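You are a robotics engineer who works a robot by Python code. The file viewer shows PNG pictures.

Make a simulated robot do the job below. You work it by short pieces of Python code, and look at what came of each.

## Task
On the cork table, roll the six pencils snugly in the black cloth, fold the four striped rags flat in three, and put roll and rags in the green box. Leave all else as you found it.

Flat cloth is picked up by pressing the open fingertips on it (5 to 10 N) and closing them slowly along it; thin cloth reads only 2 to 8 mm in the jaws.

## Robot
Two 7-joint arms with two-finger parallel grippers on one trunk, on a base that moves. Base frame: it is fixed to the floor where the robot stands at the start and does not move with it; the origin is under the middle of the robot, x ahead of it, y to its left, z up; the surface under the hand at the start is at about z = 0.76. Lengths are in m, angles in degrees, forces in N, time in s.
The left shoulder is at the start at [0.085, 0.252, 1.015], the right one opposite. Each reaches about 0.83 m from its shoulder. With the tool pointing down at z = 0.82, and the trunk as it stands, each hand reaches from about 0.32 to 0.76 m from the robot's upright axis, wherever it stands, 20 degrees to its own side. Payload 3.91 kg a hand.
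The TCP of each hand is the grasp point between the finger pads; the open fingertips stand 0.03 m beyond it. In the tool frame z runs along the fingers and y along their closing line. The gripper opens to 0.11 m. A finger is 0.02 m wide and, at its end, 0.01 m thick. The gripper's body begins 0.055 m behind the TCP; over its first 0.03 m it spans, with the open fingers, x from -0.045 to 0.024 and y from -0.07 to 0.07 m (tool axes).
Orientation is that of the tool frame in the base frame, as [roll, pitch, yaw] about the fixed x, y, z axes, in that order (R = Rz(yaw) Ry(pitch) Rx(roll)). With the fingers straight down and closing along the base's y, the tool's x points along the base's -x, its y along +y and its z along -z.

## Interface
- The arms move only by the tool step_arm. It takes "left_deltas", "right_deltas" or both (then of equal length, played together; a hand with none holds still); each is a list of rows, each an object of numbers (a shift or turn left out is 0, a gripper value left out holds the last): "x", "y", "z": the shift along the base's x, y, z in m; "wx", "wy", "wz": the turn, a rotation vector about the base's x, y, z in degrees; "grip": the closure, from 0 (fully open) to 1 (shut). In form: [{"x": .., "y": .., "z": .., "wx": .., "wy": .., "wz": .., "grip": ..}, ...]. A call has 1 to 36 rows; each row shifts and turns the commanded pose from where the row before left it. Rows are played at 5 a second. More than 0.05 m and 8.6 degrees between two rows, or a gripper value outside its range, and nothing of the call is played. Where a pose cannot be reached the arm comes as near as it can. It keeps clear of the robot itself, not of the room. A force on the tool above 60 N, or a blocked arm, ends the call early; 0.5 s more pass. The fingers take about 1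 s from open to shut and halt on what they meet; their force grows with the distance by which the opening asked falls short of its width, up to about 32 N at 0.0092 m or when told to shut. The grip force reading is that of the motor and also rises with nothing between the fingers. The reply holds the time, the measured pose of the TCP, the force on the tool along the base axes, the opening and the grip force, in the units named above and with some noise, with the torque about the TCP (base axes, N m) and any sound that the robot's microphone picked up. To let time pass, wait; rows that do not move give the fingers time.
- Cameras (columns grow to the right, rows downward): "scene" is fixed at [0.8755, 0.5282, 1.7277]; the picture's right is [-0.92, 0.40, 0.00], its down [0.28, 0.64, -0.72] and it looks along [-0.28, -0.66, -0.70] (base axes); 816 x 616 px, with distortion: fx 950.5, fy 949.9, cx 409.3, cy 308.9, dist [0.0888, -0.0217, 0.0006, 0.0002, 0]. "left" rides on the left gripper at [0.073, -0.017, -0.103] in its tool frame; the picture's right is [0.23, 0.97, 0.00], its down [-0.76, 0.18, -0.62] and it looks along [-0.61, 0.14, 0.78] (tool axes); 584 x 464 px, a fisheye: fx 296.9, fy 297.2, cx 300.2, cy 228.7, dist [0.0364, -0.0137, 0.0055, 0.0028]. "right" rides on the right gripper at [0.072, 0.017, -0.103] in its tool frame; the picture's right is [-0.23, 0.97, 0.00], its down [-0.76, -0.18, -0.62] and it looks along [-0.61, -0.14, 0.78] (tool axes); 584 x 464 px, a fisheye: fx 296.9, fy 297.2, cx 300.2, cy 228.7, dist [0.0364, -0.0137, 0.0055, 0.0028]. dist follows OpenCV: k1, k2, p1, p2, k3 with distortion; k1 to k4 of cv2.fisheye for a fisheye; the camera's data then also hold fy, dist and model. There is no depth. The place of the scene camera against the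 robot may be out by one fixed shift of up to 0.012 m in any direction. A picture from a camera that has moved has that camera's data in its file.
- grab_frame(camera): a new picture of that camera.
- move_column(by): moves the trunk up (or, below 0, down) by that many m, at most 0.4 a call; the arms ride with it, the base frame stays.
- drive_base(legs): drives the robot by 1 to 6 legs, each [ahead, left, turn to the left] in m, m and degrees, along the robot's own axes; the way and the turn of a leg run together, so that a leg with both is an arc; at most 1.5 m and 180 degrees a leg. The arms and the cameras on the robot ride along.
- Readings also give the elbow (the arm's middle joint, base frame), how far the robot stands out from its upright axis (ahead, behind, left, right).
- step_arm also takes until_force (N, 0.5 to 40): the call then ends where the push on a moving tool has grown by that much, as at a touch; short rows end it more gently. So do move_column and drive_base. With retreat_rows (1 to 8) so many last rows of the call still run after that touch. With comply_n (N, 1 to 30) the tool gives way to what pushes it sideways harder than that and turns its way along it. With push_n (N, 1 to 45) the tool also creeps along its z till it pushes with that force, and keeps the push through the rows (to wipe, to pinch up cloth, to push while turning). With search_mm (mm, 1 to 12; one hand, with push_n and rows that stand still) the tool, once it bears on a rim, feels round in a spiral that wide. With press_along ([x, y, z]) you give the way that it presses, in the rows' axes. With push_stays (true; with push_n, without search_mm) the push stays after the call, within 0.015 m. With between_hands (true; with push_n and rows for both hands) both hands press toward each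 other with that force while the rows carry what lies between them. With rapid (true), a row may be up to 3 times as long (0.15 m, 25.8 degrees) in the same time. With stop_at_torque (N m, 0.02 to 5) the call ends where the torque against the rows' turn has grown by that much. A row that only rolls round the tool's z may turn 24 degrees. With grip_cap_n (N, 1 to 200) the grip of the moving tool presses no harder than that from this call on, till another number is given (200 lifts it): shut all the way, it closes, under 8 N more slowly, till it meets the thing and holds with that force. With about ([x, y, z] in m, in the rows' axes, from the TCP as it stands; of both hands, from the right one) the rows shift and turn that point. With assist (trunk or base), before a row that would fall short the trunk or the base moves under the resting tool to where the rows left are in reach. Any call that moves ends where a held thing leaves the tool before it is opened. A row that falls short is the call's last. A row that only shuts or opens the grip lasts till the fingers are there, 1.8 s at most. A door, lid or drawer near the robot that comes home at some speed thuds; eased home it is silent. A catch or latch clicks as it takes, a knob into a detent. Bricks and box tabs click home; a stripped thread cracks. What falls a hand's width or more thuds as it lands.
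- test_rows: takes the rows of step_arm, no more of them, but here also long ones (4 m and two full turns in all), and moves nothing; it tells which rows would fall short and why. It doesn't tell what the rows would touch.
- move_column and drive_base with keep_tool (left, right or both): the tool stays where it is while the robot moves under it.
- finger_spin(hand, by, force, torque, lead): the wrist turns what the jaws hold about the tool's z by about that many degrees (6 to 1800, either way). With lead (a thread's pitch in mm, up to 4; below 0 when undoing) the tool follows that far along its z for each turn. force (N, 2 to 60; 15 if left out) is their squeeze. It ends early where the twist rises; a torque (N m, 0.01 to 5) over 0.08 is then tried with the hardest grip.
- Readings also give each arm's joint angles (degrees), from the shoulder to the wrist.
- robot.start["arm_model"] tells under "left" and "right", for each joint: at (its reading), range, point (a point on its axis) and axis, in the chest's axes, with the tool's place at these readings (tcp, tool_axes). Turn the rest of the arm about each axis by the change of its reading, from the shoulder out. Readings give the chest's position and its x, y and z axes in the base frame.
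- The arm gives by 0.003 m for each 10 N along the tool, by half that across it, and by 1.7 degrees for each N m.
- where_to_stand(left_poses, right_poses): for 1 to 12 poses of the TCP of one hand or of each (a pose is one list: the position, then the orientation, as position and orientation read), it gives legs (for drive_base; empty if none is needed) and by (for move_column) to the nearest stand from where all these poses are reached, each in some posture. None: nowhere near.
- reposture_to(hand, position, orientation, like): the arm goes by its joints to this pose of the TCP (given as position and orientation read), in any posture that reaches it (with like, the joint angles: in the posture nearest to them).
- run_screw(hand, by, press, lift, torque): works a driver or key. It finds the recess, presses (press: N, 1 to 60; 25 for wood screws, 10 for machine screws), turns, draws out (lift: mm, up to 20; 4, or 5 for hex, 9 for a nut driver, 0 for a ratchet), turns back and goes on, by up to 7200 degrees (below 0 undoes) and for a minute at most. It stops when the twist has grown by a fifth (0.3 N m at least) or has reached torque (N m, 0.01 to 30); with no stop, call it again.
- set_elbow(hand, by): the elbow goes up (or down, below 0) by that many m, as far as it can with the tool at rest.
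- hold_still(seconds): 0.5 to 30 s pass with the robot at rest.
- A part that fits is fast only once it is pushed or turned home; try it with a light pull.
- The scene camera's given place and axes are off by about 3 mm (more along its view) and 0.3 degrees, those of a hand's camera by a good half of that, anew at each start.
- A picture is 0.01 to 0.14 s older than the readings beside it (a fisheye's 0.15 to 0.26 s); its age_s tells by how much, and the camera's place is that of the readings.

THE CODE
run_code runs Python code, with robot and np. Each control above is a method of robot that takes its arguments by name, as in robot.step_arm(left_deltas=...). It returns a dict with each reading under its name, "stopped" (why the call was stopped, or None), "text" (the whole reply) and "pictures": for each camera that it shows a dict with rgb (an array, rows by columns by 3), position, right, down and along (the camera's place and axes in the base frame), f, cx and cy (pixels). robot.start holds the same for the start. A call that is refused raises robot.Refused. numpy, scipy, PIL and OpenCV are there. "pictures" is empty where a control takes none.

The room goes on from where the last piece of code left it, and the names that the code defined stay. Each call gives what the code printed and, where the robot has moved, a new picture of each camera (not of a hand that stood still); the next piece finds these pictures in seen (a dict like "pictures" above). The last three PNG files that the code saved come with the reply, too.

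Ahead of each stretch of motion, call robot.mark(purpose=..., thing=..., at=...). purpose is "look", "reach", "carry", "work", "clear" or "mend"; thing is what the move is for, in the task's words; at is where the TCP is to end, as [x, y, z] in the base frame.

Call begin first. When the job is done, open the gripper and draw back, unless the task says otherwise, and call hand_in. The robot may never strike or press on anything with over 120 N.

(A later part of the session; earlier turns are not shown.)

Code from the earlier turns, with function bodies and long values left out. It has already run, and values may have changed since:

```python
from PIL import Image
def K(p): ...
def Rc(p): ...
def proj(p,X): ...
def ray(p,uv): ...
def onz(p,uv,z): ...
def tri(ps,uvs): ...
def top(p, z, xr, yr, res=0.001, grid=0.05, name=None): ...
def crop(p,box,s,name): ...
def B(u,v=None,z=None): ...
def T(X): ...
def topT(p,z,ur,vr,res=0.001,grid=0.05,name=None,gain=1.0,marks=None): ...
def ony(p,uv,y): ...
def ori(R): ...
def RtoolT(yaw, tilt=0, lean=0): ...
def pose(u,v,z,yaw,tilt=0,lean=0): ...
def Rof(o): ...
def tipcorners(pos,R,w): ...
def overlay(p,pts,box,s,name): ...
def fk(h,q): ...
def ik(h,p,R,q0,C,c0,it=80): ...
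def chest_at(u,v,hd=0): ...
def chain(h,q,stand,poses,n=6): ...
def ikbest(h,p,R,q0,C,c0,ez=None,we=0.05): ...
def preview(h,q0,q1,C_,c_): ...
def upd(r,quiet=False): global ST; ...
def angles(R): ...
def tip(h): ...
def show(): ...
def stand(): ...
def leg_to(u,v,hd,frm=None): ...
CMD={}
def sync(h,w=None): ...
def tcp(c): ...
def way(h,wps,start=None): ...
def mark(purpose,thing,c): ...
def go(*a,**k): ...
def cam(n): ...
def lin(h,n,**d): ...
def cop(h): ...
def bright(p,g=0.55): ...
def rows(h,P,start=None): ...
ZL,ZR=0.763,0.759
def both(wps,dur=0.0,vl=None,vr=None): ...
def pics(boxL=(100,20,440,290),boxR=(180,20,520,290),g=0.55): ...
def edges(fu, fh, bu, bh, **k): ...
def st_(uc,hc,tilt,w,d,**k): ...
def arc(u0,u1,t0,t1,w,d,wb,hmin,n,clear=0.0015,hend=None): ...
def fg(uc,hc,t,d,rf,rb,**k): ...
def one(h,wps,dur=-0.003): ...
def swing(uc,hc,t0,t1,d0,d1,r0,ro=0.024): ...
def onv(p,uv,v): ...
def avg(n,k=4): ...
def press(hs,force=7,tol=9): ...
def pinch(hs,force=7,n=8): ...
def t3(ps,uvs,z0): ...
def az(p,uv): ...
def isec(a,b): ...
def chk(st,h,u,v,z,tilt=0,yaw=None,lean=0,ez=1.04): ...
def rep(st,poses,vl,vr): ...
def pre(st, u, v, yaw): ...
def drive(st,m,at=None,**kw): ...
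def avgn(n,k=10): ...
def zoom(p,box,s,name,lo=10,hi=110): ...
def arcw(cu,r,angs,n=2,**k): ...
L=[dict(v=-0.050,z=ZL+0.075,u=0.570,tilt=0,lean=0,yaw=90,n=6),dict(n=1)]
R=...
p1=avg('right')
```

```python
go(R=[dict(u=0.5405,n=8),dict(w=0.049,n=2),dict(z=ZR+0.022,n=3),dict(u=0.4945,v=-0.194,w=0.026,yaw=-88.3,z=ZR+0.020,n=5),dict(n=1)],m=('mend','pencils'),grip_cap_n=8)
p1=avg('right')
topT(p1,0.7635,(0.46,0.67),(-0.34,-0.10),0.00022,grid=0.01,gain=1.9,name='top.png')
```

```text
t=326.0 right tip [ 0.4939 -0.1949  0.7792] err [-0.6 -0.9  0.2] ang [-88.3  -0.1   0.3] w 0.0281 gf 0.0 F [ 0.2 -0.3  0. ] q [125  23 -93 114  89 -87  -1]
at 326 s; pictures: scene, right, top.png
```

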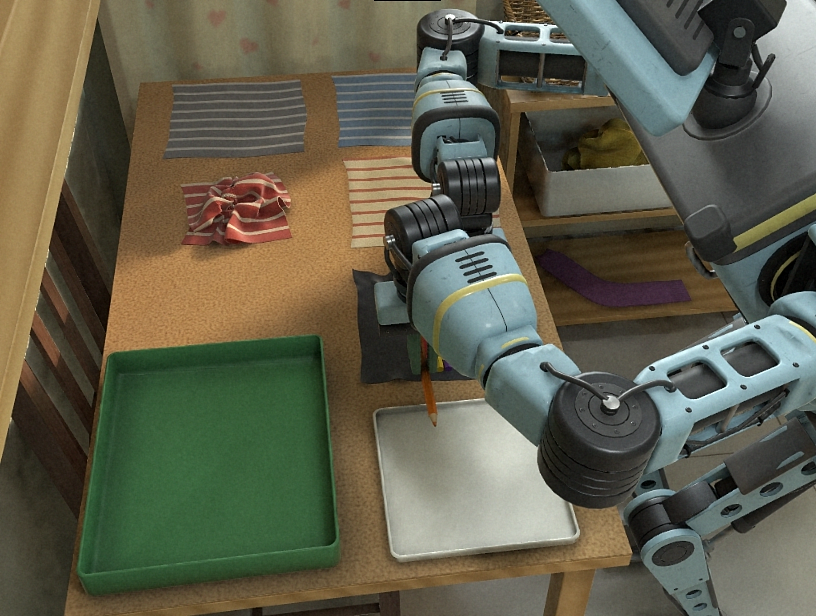

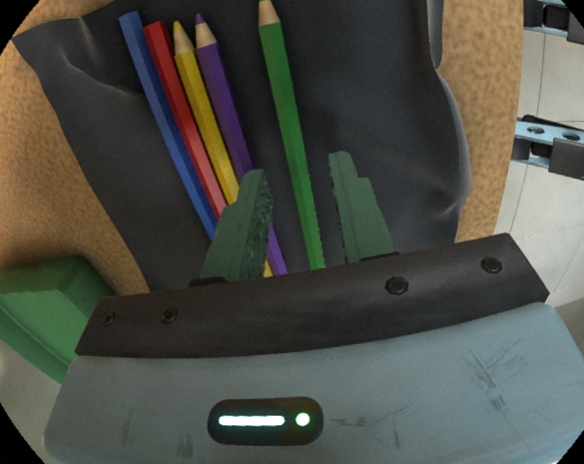

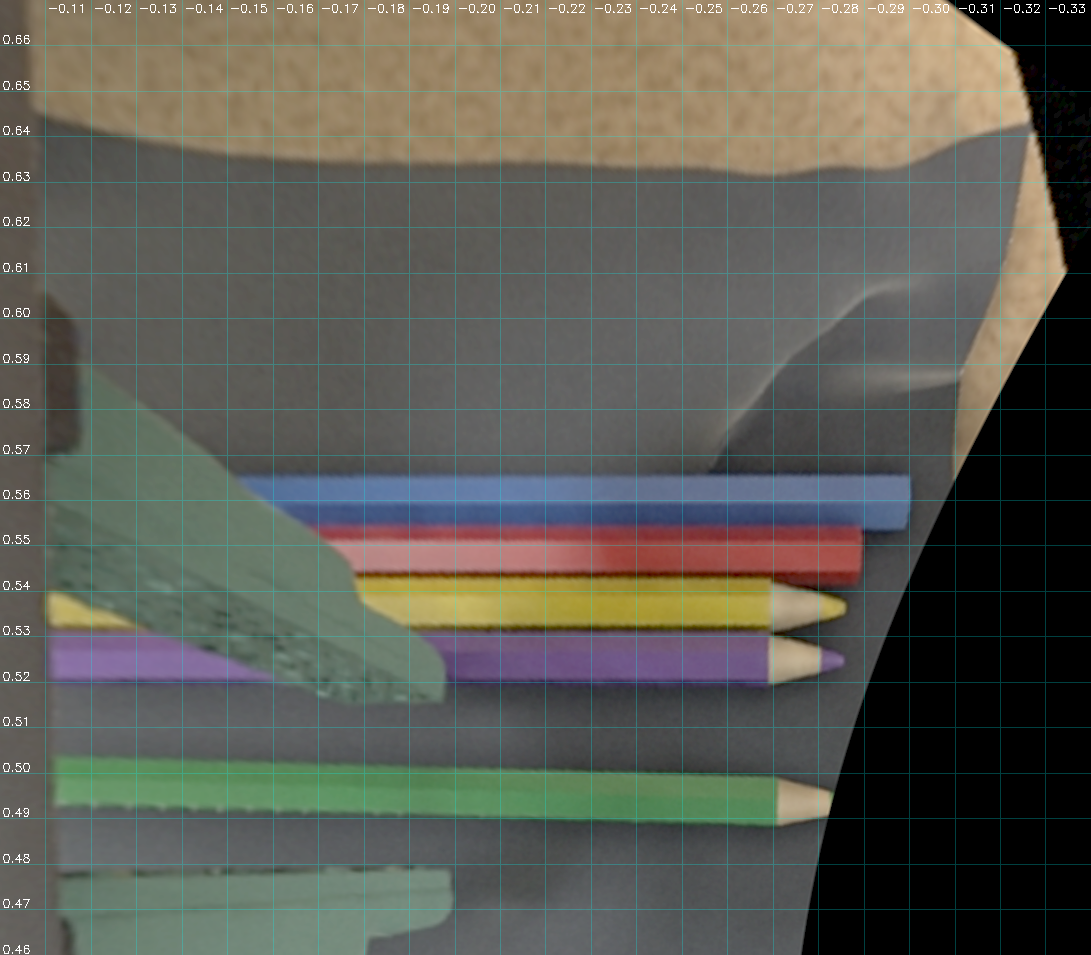

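```python
go(R=[dict(u=0.4960,yaw=-91.4,w=0.018,z=ZR+0.012,n=3),dict(z=ZR+0.0033,n=3),dict(w=0.0,n=2),dict(n=2)],m=('reach','green pencil'),grip_cap_n=10)
go(R=[dict(z=ZR+0.022,n=3),dict(u=0.5543,v=-0.200,yaw=-90,z=ZR+0.023,n=5),dict(z=ZR+0.0165,n=3),dict(n=1)],m=('carry','green pencil'))
p1=avg('right')
topT(p1,0.7675,(0.49,0.61),(-0.32,-0.12),0.00018,grid=0.01,gain=1.9,name='top.png')
```

```text
t=329.2 right tip [ 0.4953 -0.1948  0.7625] err [-0.7 -0.8  0.2] ang [-91.3  -0.    0.3] w 0.0104 gf 12.8 F [ 0.3 -0.2  0.1] q [124  23 -95 113  87 -85   2]
 t=331.8 right tip [ 0.5543 -0.2006  0.7758] err [-0.  -0.6  0.3] ang [-90.1  -0.1   0.3] w 0.0104 gf 13.0 F [-0.   0.1 -0.3] q [126  22 -94 102  90 -86 -10]
at 332 s; pictures: scene, right, top.png
```

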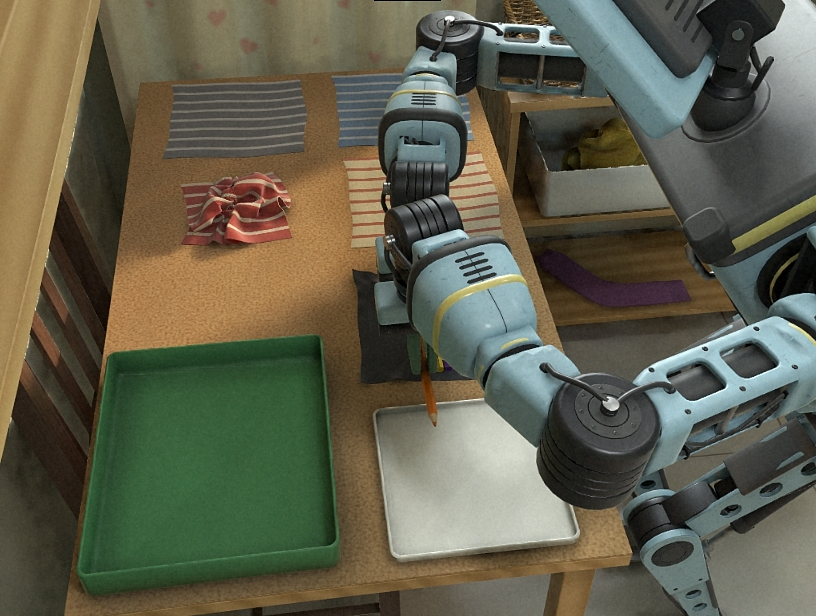

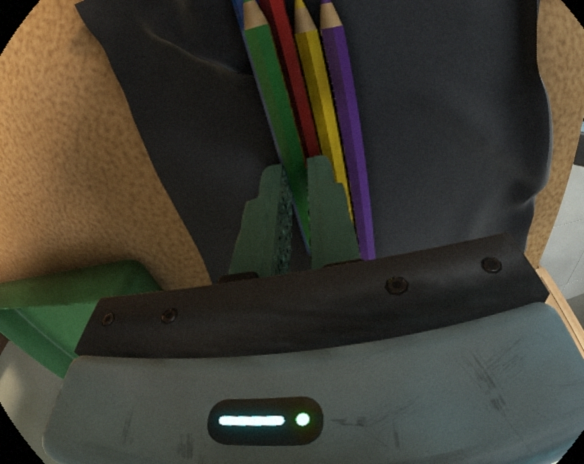

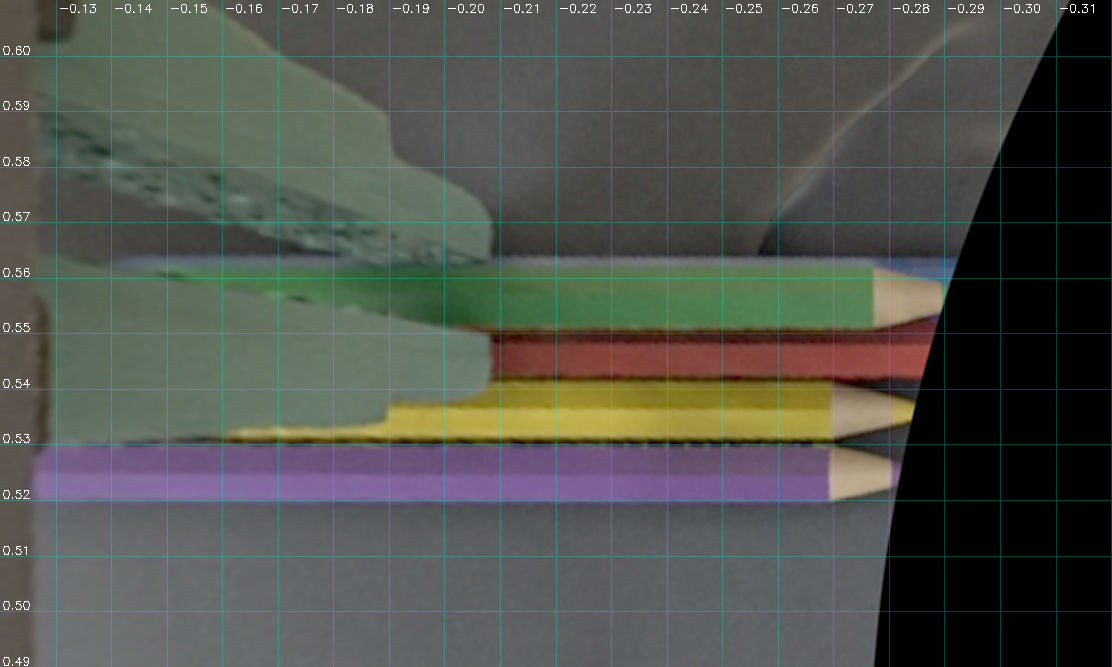

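```python
go(R=[dict(u=0.5538,z=0.7719,n=4),dict(n=1)],m=('carry','green pencil'))
go(R=[dict(w=0.017,n=3),dict(dz=0.015,n=3),dict(u=0.60,v=-0.335,z=ZR+0.05,w=0.039,n=6),dict(n=1)],m=('clear','green pencil'))
p1=avg('right')
topT(p1,0.7675,(0.49,0.65),(-0.34,-0.16),0.00018,grid=0.01,gain=1.9,name='top.png')
topT(avg('left'),0.7715,(0.49,0.65),(-0.22,-0.06),0.00018,grid=0.01,gain=1.9,name='top2.png')
```

```text
t=332.9 right tip [ 0.5532 -0.2004  0.7727] err [-0.6 -0.4  0.8] ang [-90.1  -0.2   0.2] w 0.0104 gf 13.4 F [-0.3 -0.3  1.7] q [125  22 -94 102  89 -86 -10]
 t=335.9 right tip [ 0.5995 -0.3363  0.8091] err [-0.5 -1.3  0.1] ang [-90.1  -0.1   0.5] w 0.0374 gf 0.1 F [ 0.2 -0.  -0.1] q [127  40 -91 101  92 -90 -29]
at 336 s; pictures: scene, right, top.png, top2.png
```

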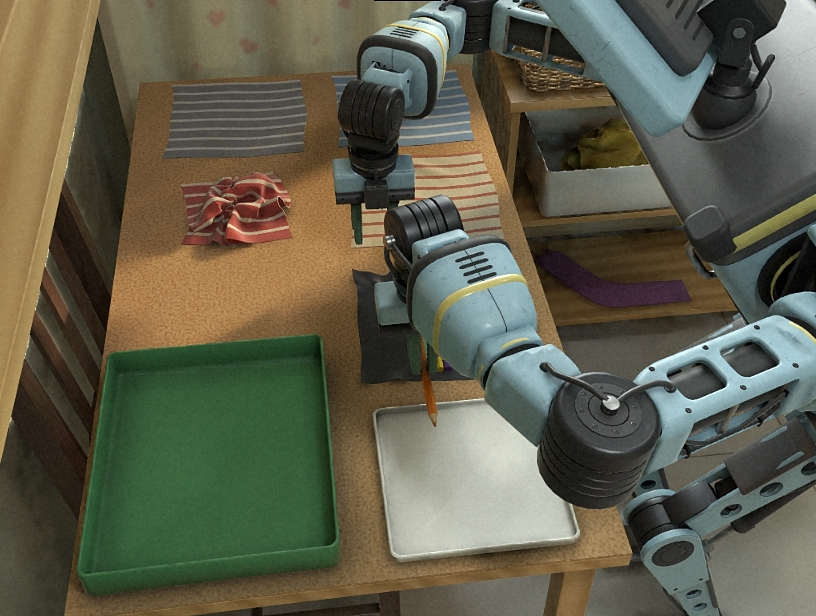

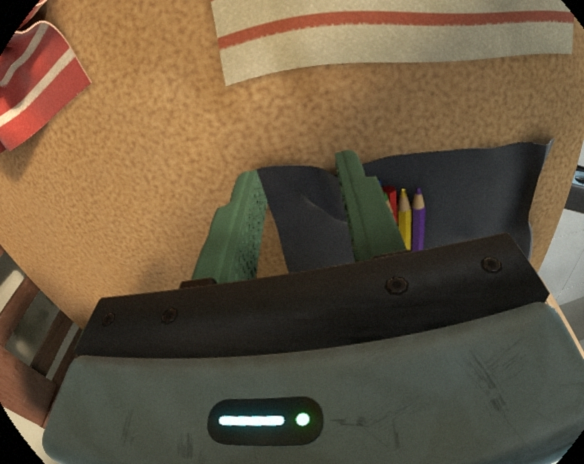

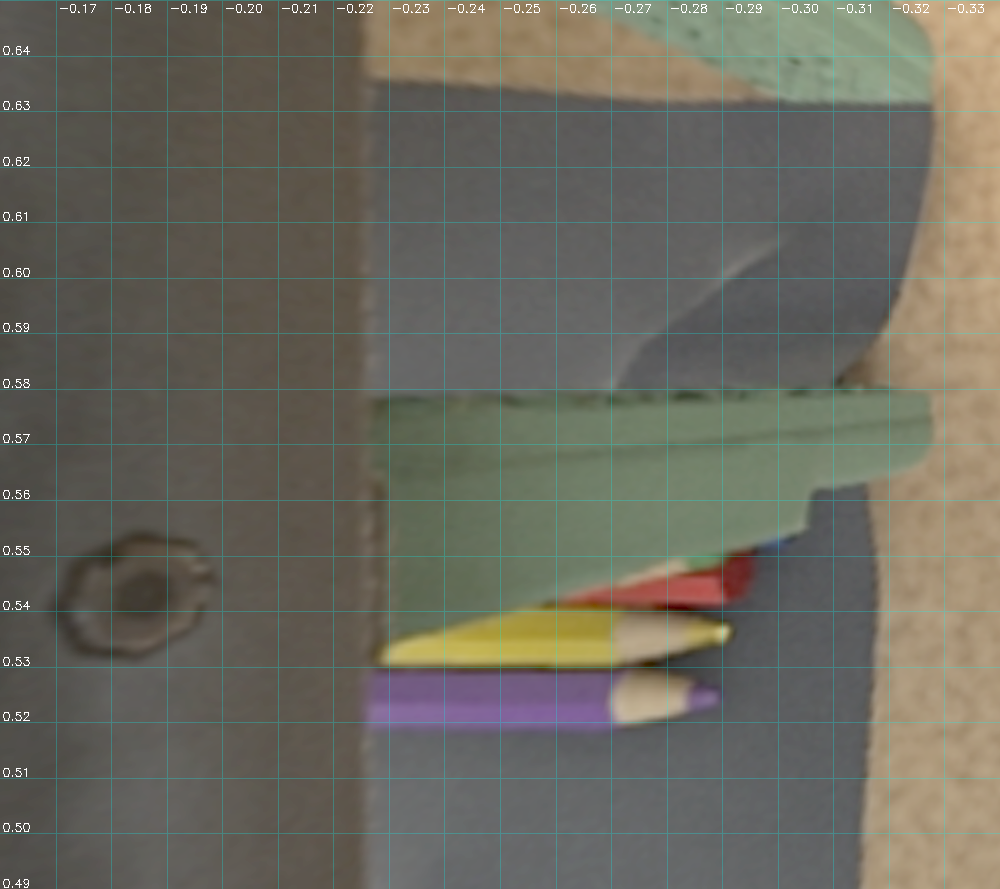

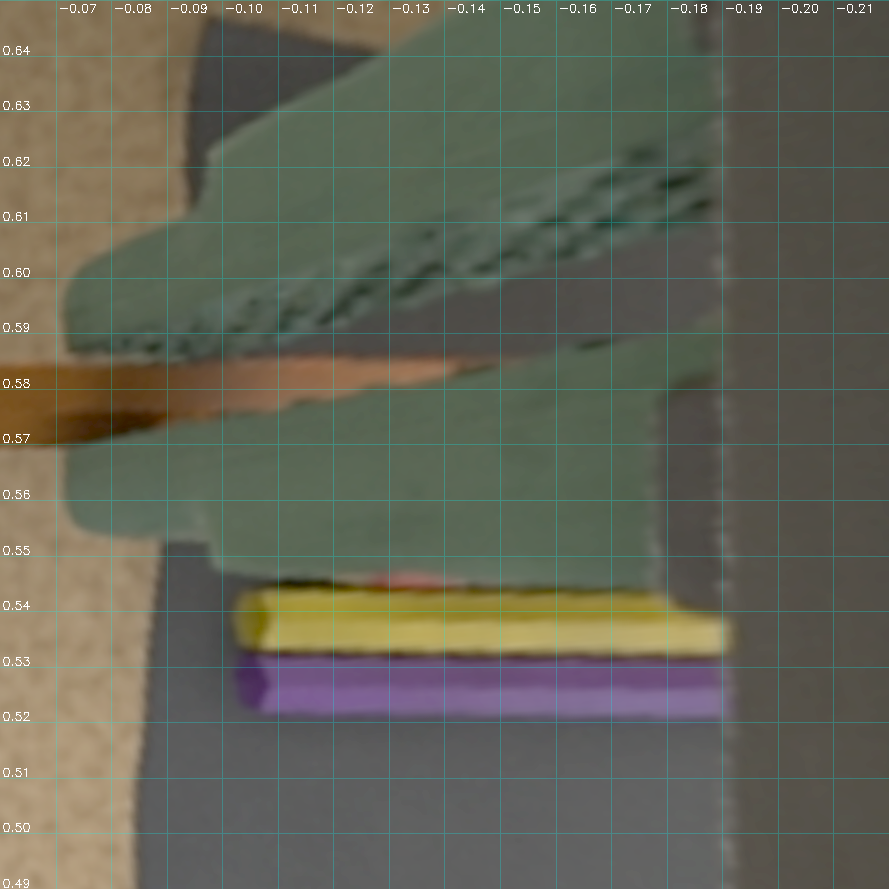

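```python
sync('left'); CMD['left'][6]=0.0
go(L=[dict(u=0.540,v=-0.185,z=ZL+0.04,n=6),dict(u=0.5318,v=-0.200,z=0.783,tilt=0,lean=0.3,yaw=90,n=5),dict(n=1)],m=('carry','orange pencil'))
topT(avg('left'),0.7715,(0.49,0.61),(-0.28,-0.08),0.00018,grid=0.01,gain=1.9,name='top2.png')
topT(avg('right'),0.7675,(0.49,0.61),(-0.32,-0.20),0.00018,grid=0.01,gain=1.9,name='top.png')
```

```text
t=338.4 left tip [ 0.5316 -0.2003  0.7835] err [-0.2 -0.3  0.5] ang [90.  -0.3  0. ] w 0.0096 gf 15.8 F [-0.4 -0.5 -0.4] q [123   5 -90  92  88 -90  -4]
at 338 s; pictures: scene, left, top2.png, top.png
```

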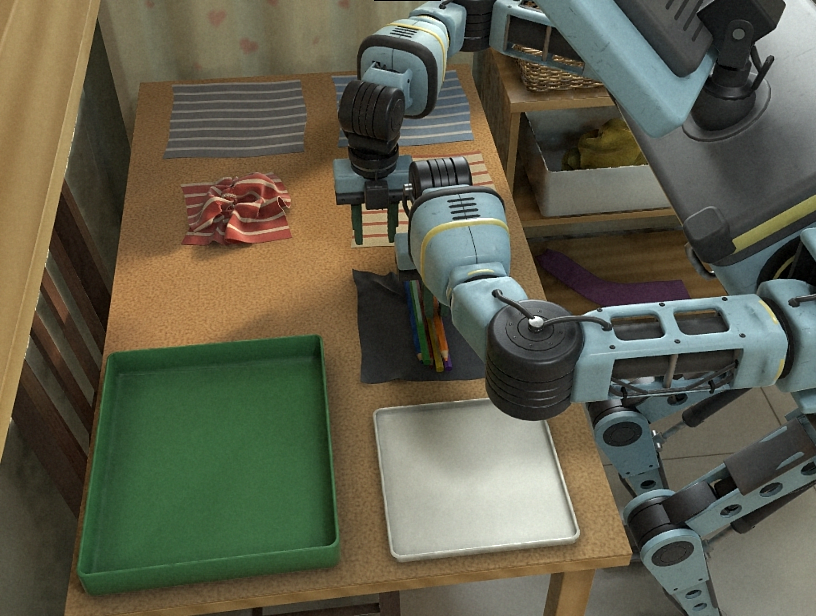

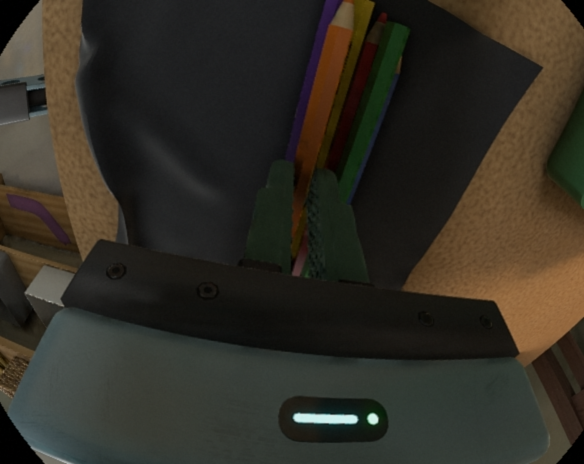

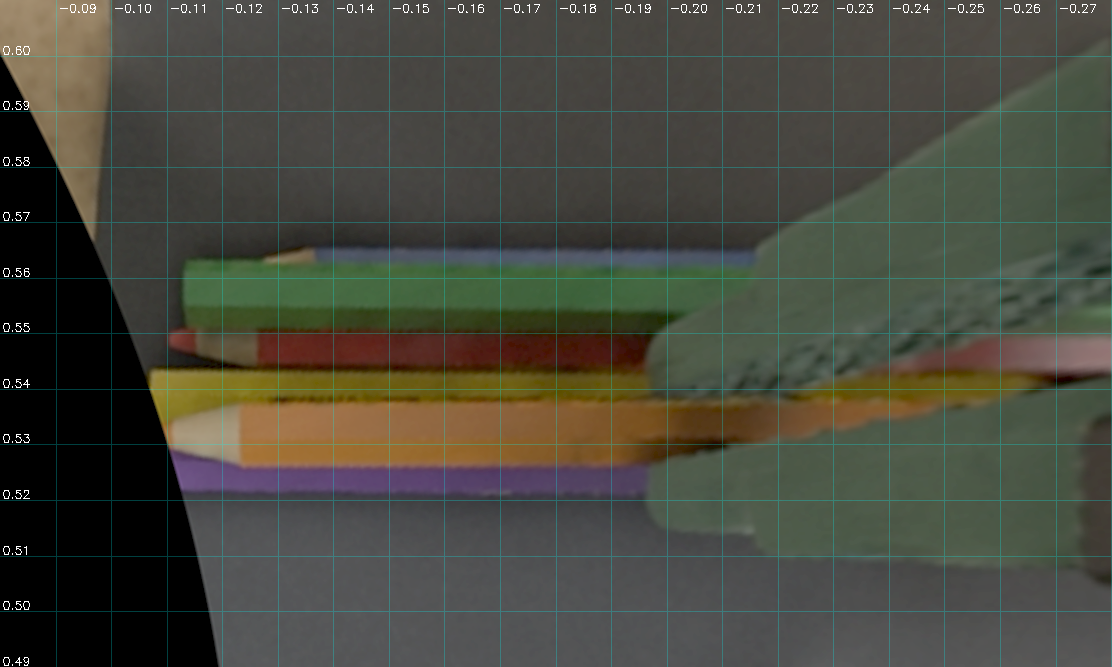

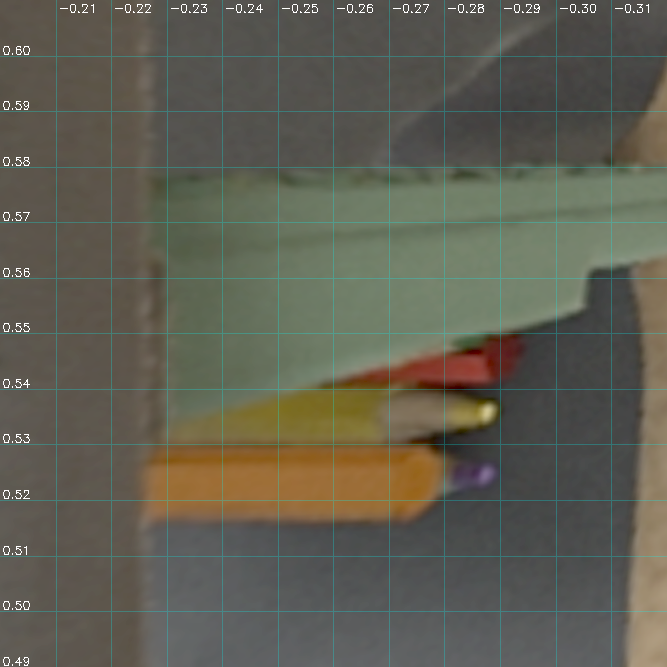

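```python
go(L=[dict(u=0.5326,z=0.7795,n=3)],m=('carry','orange pencil'),quiet=True)
r=go(L=lin('left',5,dz=-0.004)[:5],until_force=0.8)
CMD['left'][6]=0.0096
go(L=[dict(w=0.015,du=-0.001,n=3),dict(dz=0.016,n=3),dict(u=0.600,v=-0.143,z=ZL+0.03,w=0.036,n=5),dict(u=0.612,z=ZL+0.022,n=2),dict(n=1)],
   R=[dict(n=7),dict(u=0.608,v=-0.260,z=ZR+0.03,w=0.036,n=4),dict(z=ZR+0.022,n=2),dict(n=1)],m=('reach','black cloth'),grip_cap_n=200)
a=topT(avg('left'),0.763,(0.50,0.67),(-0.20,-0.06),0.0002,grid=0.01,gain=1.9)
b=topT(avg('right'),0.759,(0.50,0.67),(-0.34,-0.20),0.0002,grid=0.01,gain=1.9)
Image.fromarray(np.concatenate([a,b],1)).save('top.png')
```

```text
STOPPED: stopped in row 5 (left hand): the force on the tool changed by as much as was asked; the commanded pose now lies on the row's line, as far along as the tool got
   ["stopped in row 5 (left hand): the force on the tool changed by as much as was asked; the commanded pose now lies on the row's line, as far along as the tool got"]
 t=340.8 left tip [ 0.5326 -0.2004  0.7768] err [0. 0. 0.] ang [90.  -0.3  0. ] w 0.0096 gf 15.8 F [-0.2 -0.3 -0.2] q [122   5 -90  92  87 -90  -4]
 t=343.9 left tip [ 0.6121 -0.1433  0.7854] err [ 0.1 -0.3  0.4] ang [89.9 -0.2  0.2] w 0.0369 gf 0.0 F [-0.2 -0.4 -0.1] q [123  10 -88  81  87 -91 -20]
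 t=343.9 right tip [ 0.6073 -0.261   0.7811] err [-0.7 -1.   0.1] ang [-90.1  -0.2   0.3] w 0.0374 gf 0.1 F [0.2 0.1 0. ] q [126  29 -94  95  91 -86 -23]
at 344 s; pictures: scene, right, left, top.png
```

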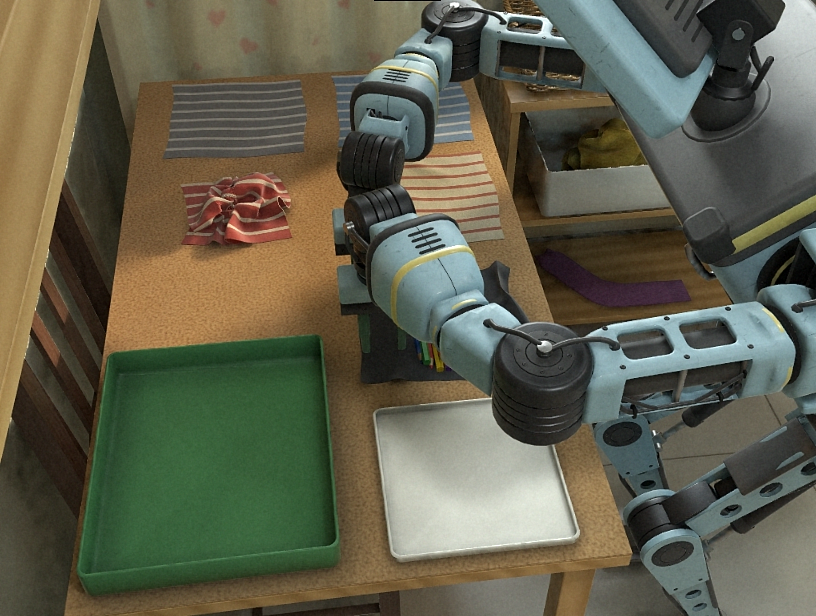

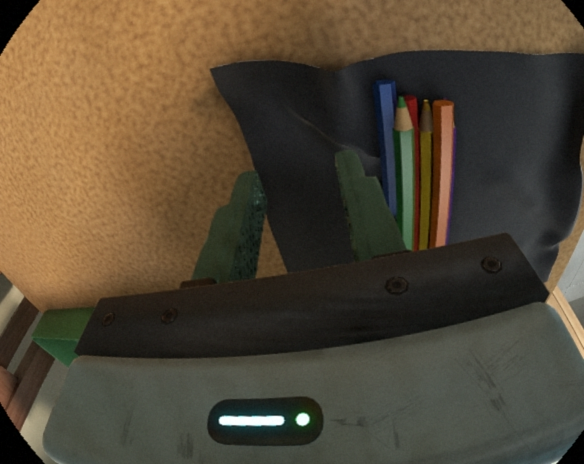

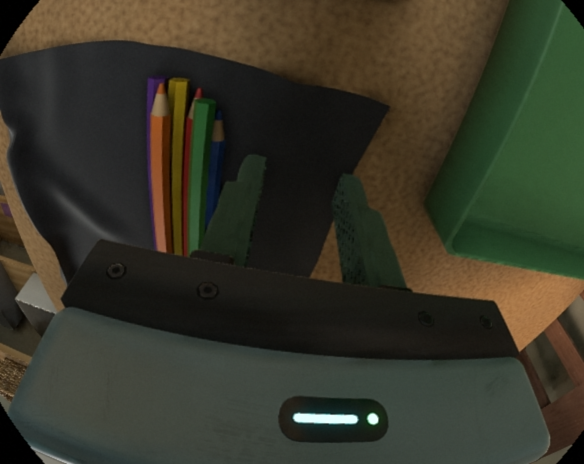

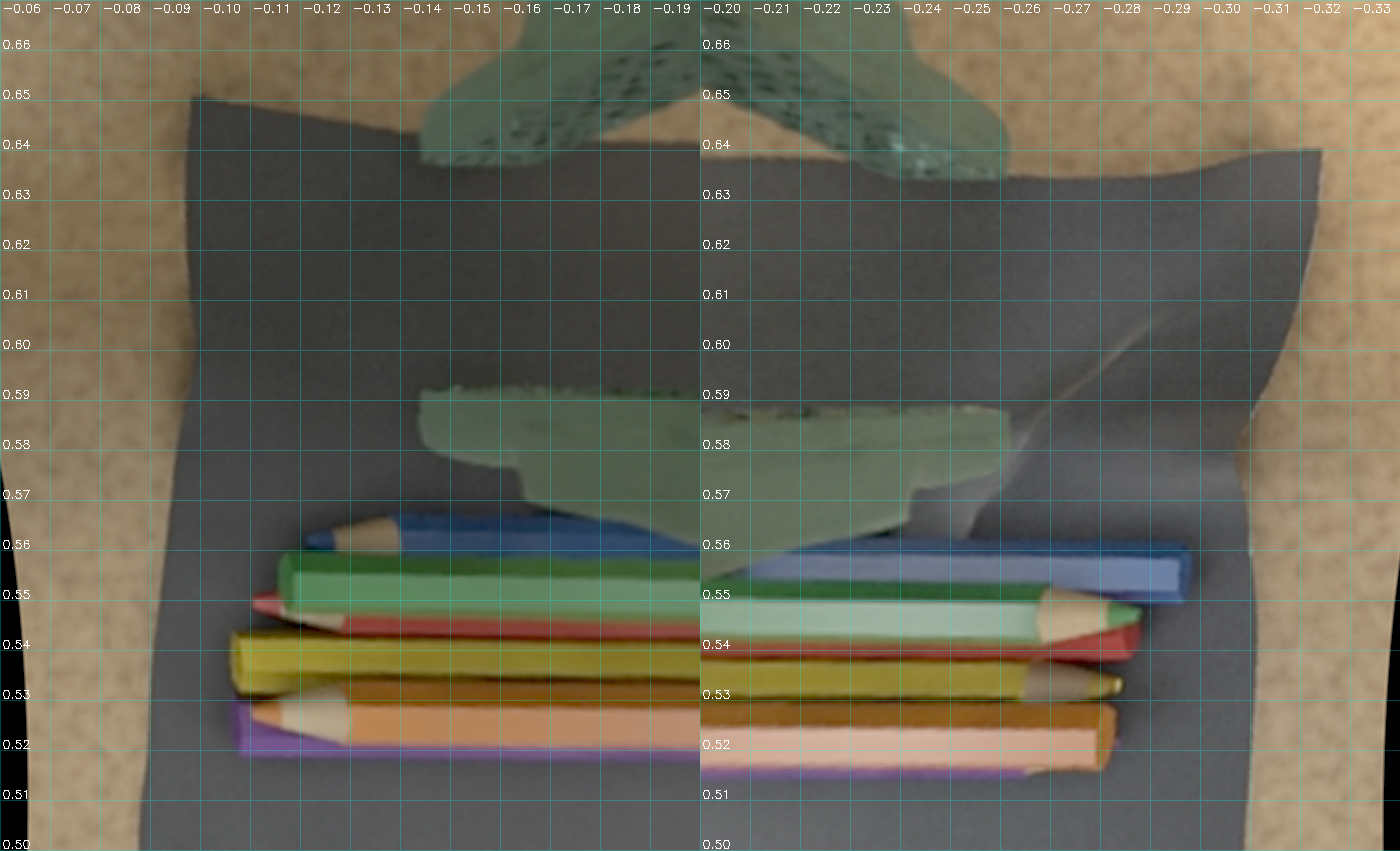

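```python
go(L=[dict(u=0.6195,z=ZL+0.003,tilt=0.1,w=0.037,n=4),dict(n=1)],R=[dict(u=0.6115,z=ZR+0.003,tilt=0.3,w=0.037,n=4),dict(n=1)],m=('reach','black cloth'),quiet=True)
for h in ('left','right'): sync(h)
press(['left','right'])
robot.mark(purpose='work',thing='black cloth',at=[round(float(a),4) for a in tcp(CMD['left'])[0]])
pinch(['left','right'])
pics((130,20,470,290),(150,20,490,290))
```

```text
cop {'left': array([19.4, -0.8]), 'right': array([-9.9,  1.9])} [5.2, 6.7]
cop {'left': array([-20. ,  -2.3]), 'right': array([ -6.4, -12.9])} [7.3, 5.8]
cop {'left': array([ 5.5, -4.5]), 'right': array([-7. ,  4.9])}
 t=352.2 left tip [ 0.6187 -0.1437  0.7627] err [0. 0. 0.] ang [89.6 -0.2 -0.2] w 0.0018 gf 31.6 F [-1.7 -0.3  6.9] q [121  10 -90  79  86 -88 -22]
 t=352.2 right tip [ 0.6101 -0.2602  0.7593] err [0. 0. 0.] ang [-90.1   0.7   0.2] w 0.0018 gf 31.9 F [-1.7 -0.9  7.6] q [123  28 -94  93  89 -86 -24]
at 352 s; pictures: scene, right, left, hands.png
```

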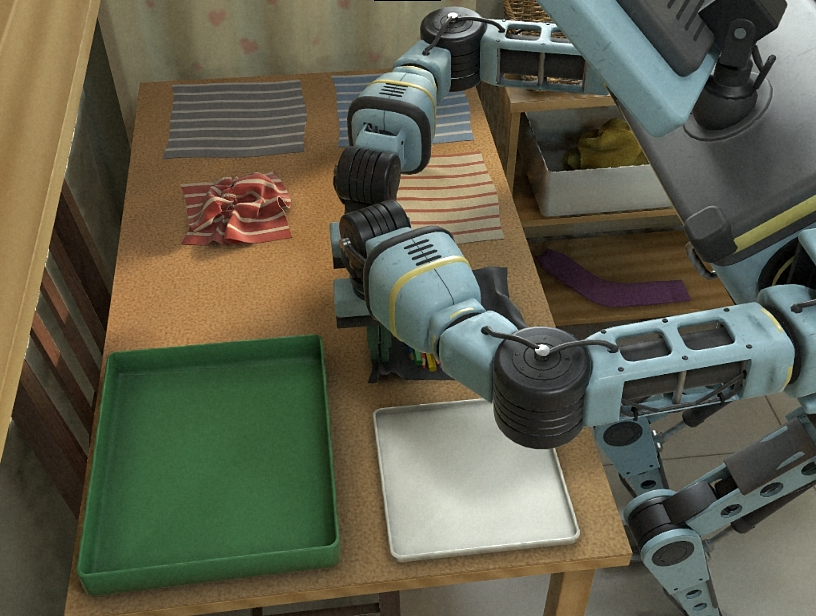

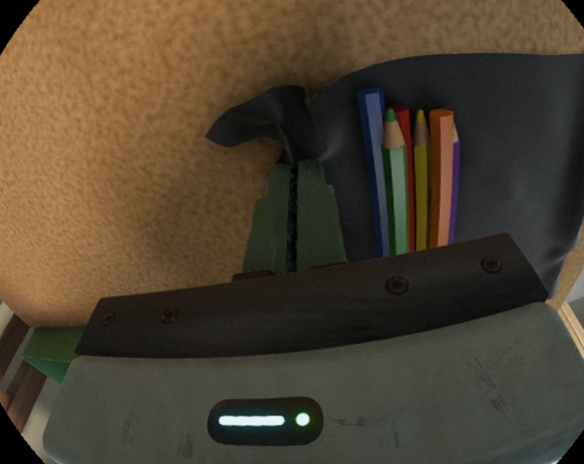

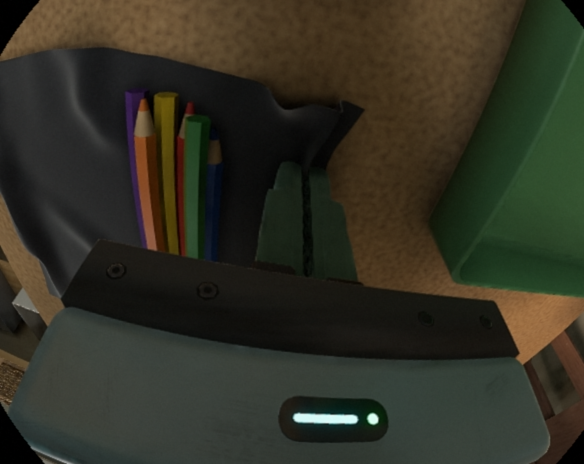

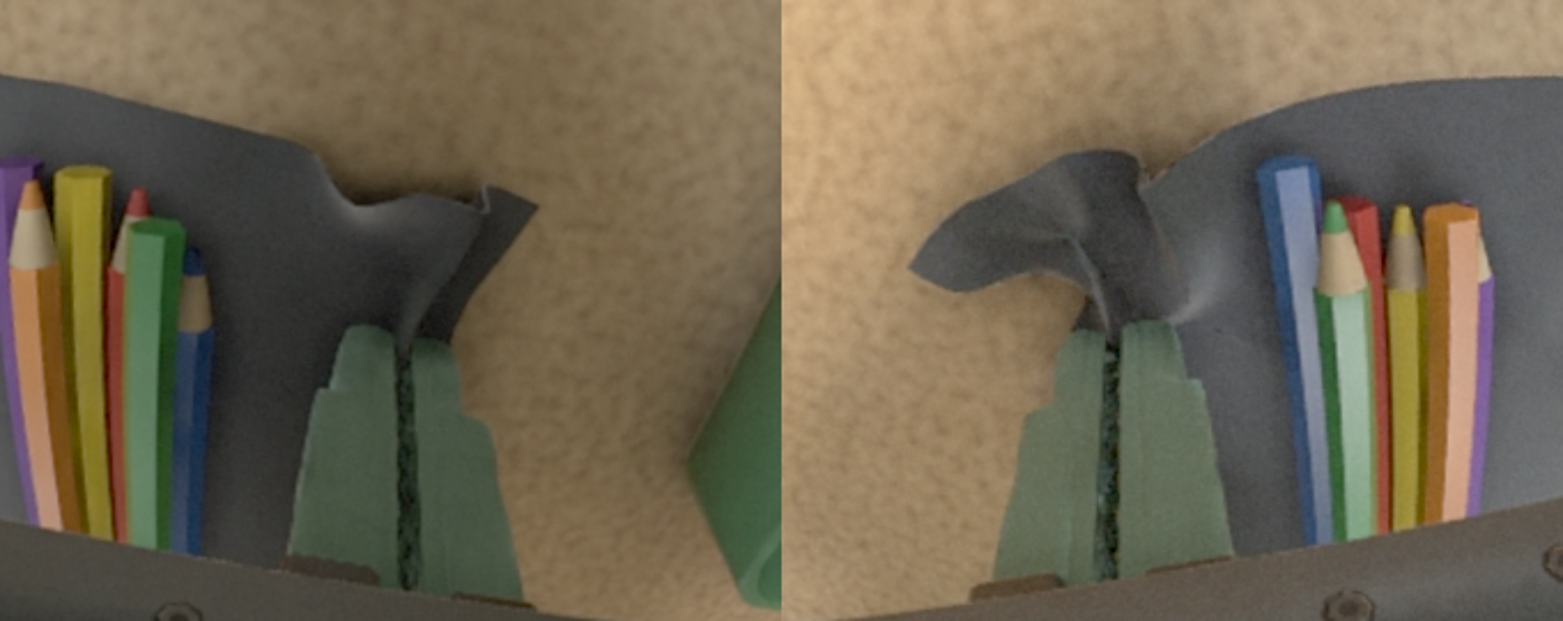

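```python
a=topT(avg('left'),0.7695,(0.50,0.67),(-0.20,-0.06),0.0002,grid=0.01,gain=1.9)
b=topT(avg('right'),0.7655,(0.50,0.67),(-0.34,-0.20),0.0002,grid=0.01,gain=1.9)
Image.fromarray(np.concatenate([a,b],1)).save('top.png')
print(T(cam('left')['position']),T(cam('right')['position']))
```

```text
[ 0.60103803 -0.06988979  0.8962    ] [ 0.59506992 -0.33233032  0.892     ]
at 352 s; pictures: top.png
```

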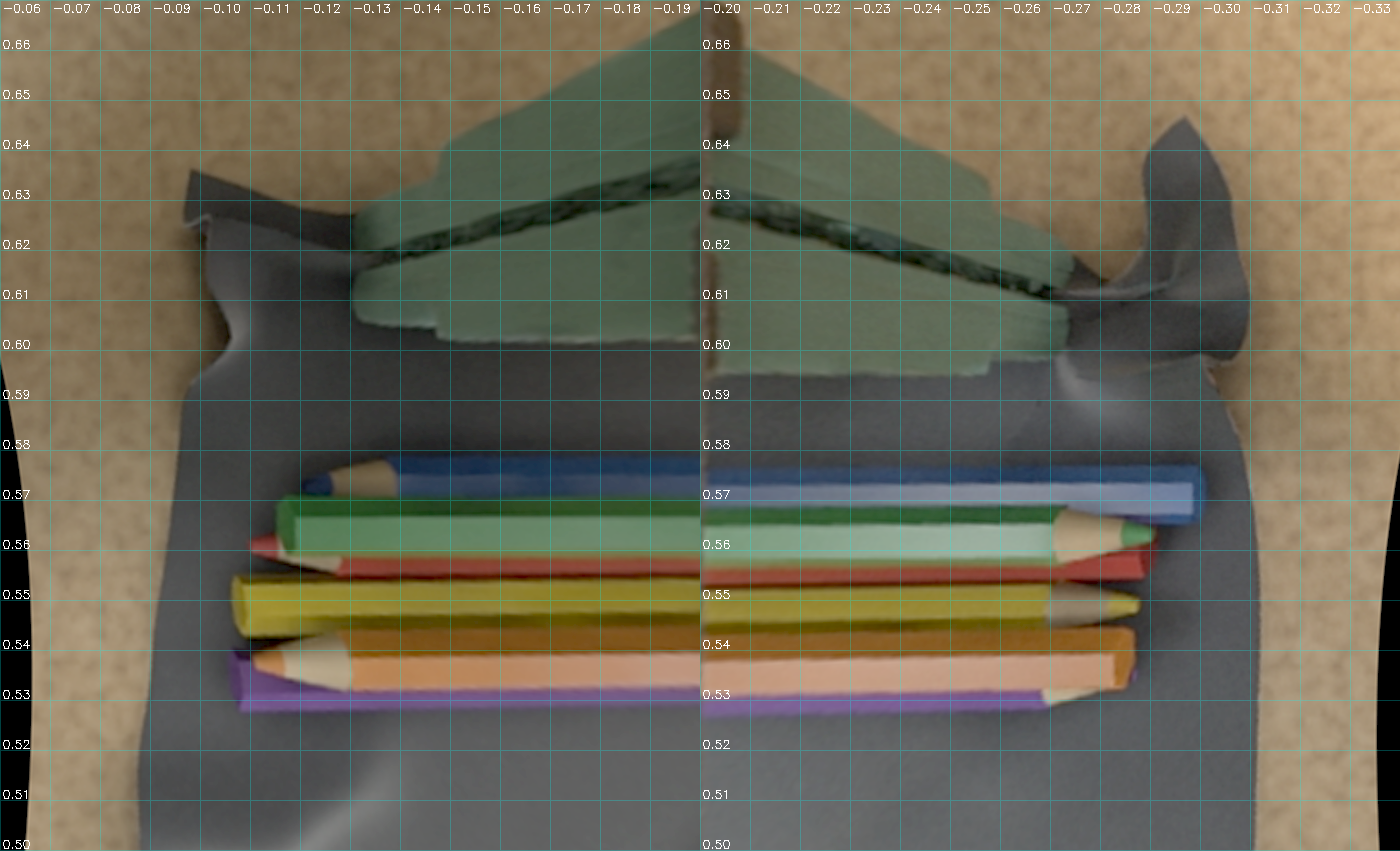

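```python
def invol(cu,l,phis,r=0.0062,hc=0.0065):
    out=[]
    for p in phis:
        a=np.radians(p)
        if p<=120: c=np.array([cu,hc]); rem=l-r*a
        else: c=np.array([cu-0.0055,hc+0.0095]); rem=l-r*a-0.011
        q=c+r*np.array([np.sin(a),-np.cos(a)])+rem*np.array([np.cos(a),np.sin(a)]); out.append(q)
    return out
for h in ('left','right'): CMD[h][2]-=0.0022
ph=(12,35,60,90,120,145,160); tl=(0,-3,-8,-15,-24,-32,-36)
L=[dict(u=q[0],z=ZL+q[1],tilt=t,n=2) for q,t in zip(invol(0.573,0.045,ph),tl)]+[dict(n=1)]
R=[dict(u=q[0],z=ZR+q[1],tilt=t,n=2) for q,t in zip(invol(0.571,0.0385,ph),tl)]+[dict(n=1)]
print([np.round([w['u'],w['z']-ZL],4) for w in L[:-1]]); print([np.round([w['u'],w['z']-ZR],4) for w in R[:-1]])
go(L=L,R=R,test=True)
go(L=L,R=R,m=('work','black cloth'))
pics((170,20,450,290),(150,20,430,290))
zoom(avgn('scene',4),(350,240,510,400),7,'c2.png',10,150)
```

```text
[array([0.617 , 0.0095]), array([0.6103, 0.0251]), array([0.5976, 0.0367]), array([0.5792, 0.0418]), array([0.5624, 0.0373]), array([0.5561, 0.0316]), array([0.5539, 0.0275])]
[array([0.6087, 0.0082]), array([0.603 , 0.0213]), array([0.5924, 0.0311]), array([0.5772, 0.0353]), array([0.5636, 0.0317]), array([0.5594, 0.0279]), array([0.558 , 0.0253])]
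every row is in reach
 t=355.3 left tip [ 0.5548 -0.1435  0.7881] err [ 0.8  0.2 -2.5] ang [ 89.8 -35.8   0.3] w 0.0018 gf 32.1 F [-0.3 -1.5 -0.3] q [ 126   14 -100  119   52  -91   17]
 t=355.3 right tip [ 0.5584 -0.2599  0.7834] err [ 0.3  0.4 -0.9] ang [-90.1 -36.2   0.6] w 0.0018 gf 32.2 F [0.3 0.3 0.1] q [ 125   35 -101  132   47  -88   12]
at 355 s; pictures: scene, right, left, hands.png, c2.png
```

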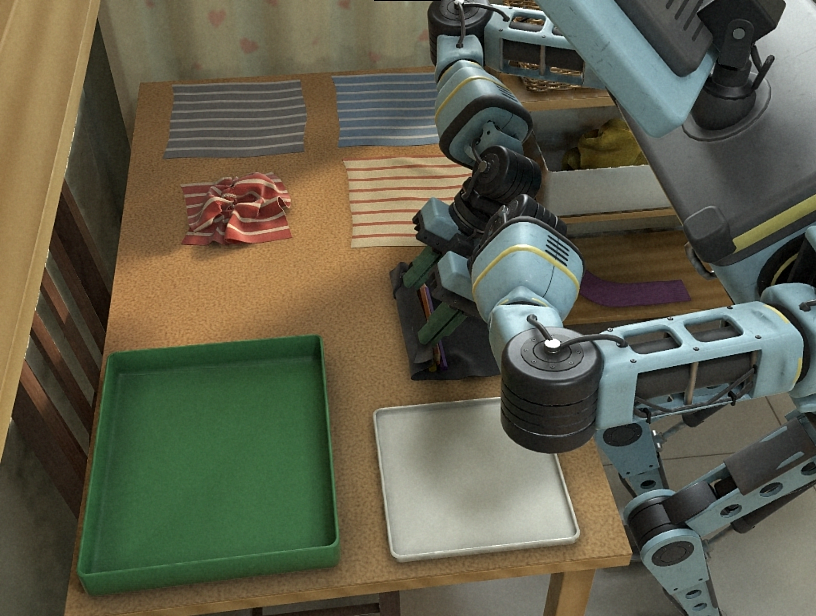

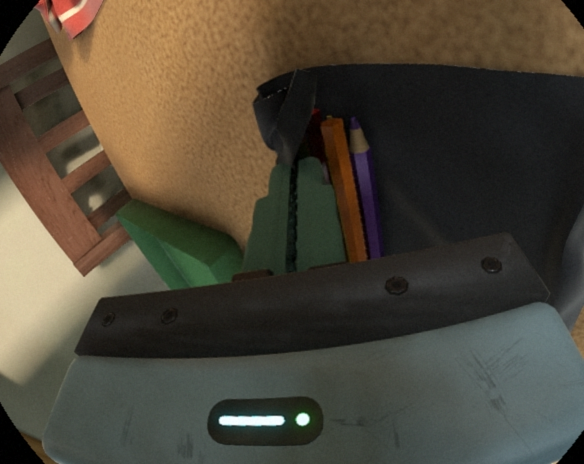

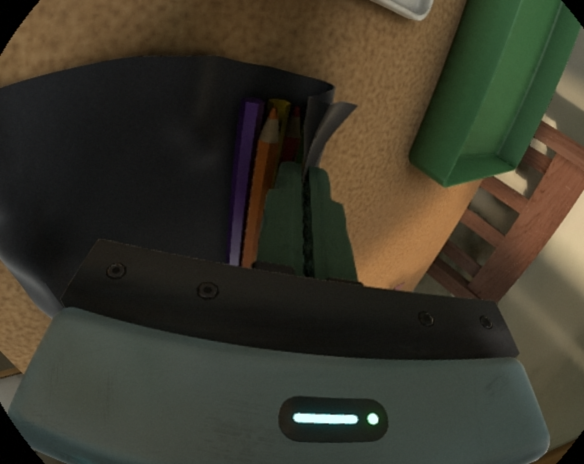

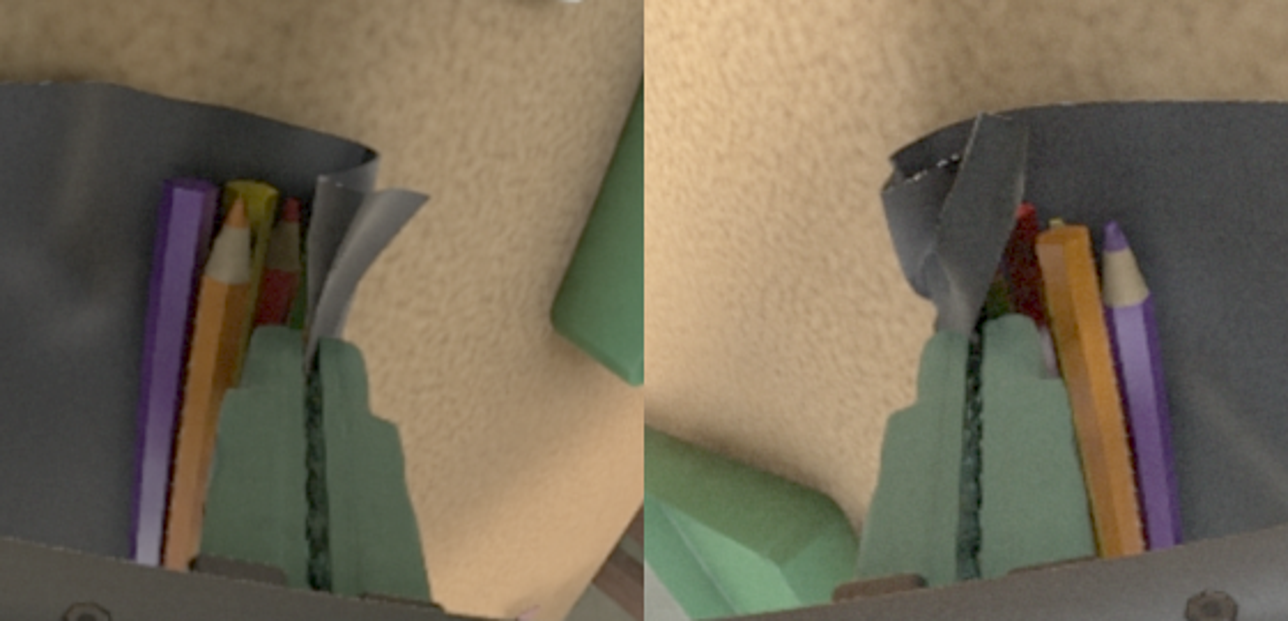

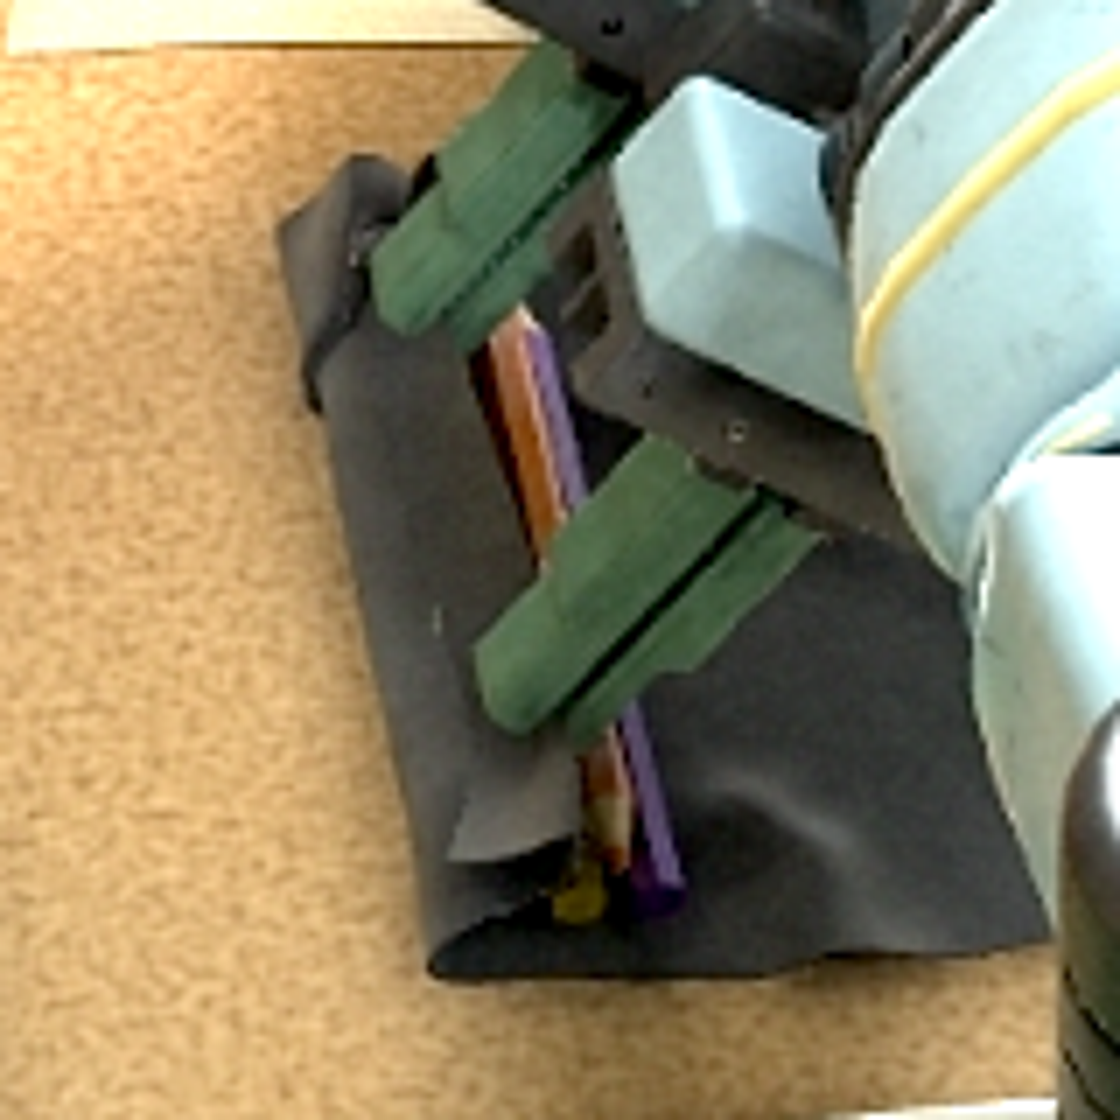

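```python
for h in ('left','right'): sync(h,0.0018)
def rel(u): return [edges(u-0.001,0.0265,u+0.010,0.034,n=3),edges(u-0.014,0.0275,u+0.016,0.034,n=3),edges(u-0.034,0.0255,u+0.018,0.0275,n=4),dict(n=2)]
L=one('left',rel(0.554),dur=0)['L']; R=one('right',rel(0.557),dur=0)['R']
go(L=L,R=R,m=('work','black cloth'))
pics((170,20,450,290),(150,20,430,290))
zoom(avgn('scene',4),(350,240,510,400),7,'c2.png',10,150)
```

```text
Traceback (most recent call last):
  File "code123", line 4, in <module>
    go(L=L,R=R,m=('work','black cloth'))
    ~~^^^^^^^^^^^^^^^^^^^^^^^^^^^^^^^^^^
  File "code16", line 6, in go
    with contextlib.redirect_stdout(b): r=_go(*a,**k)
                                          ~~~^^^^^^^^
  File "code14", line 38, in go
    r=robot.step_arm(**args,**kw); upd(r,quiet=True)
Refused: row 5 steps farther than a row can; nothing moved
at 355 s; pictures: scene
```

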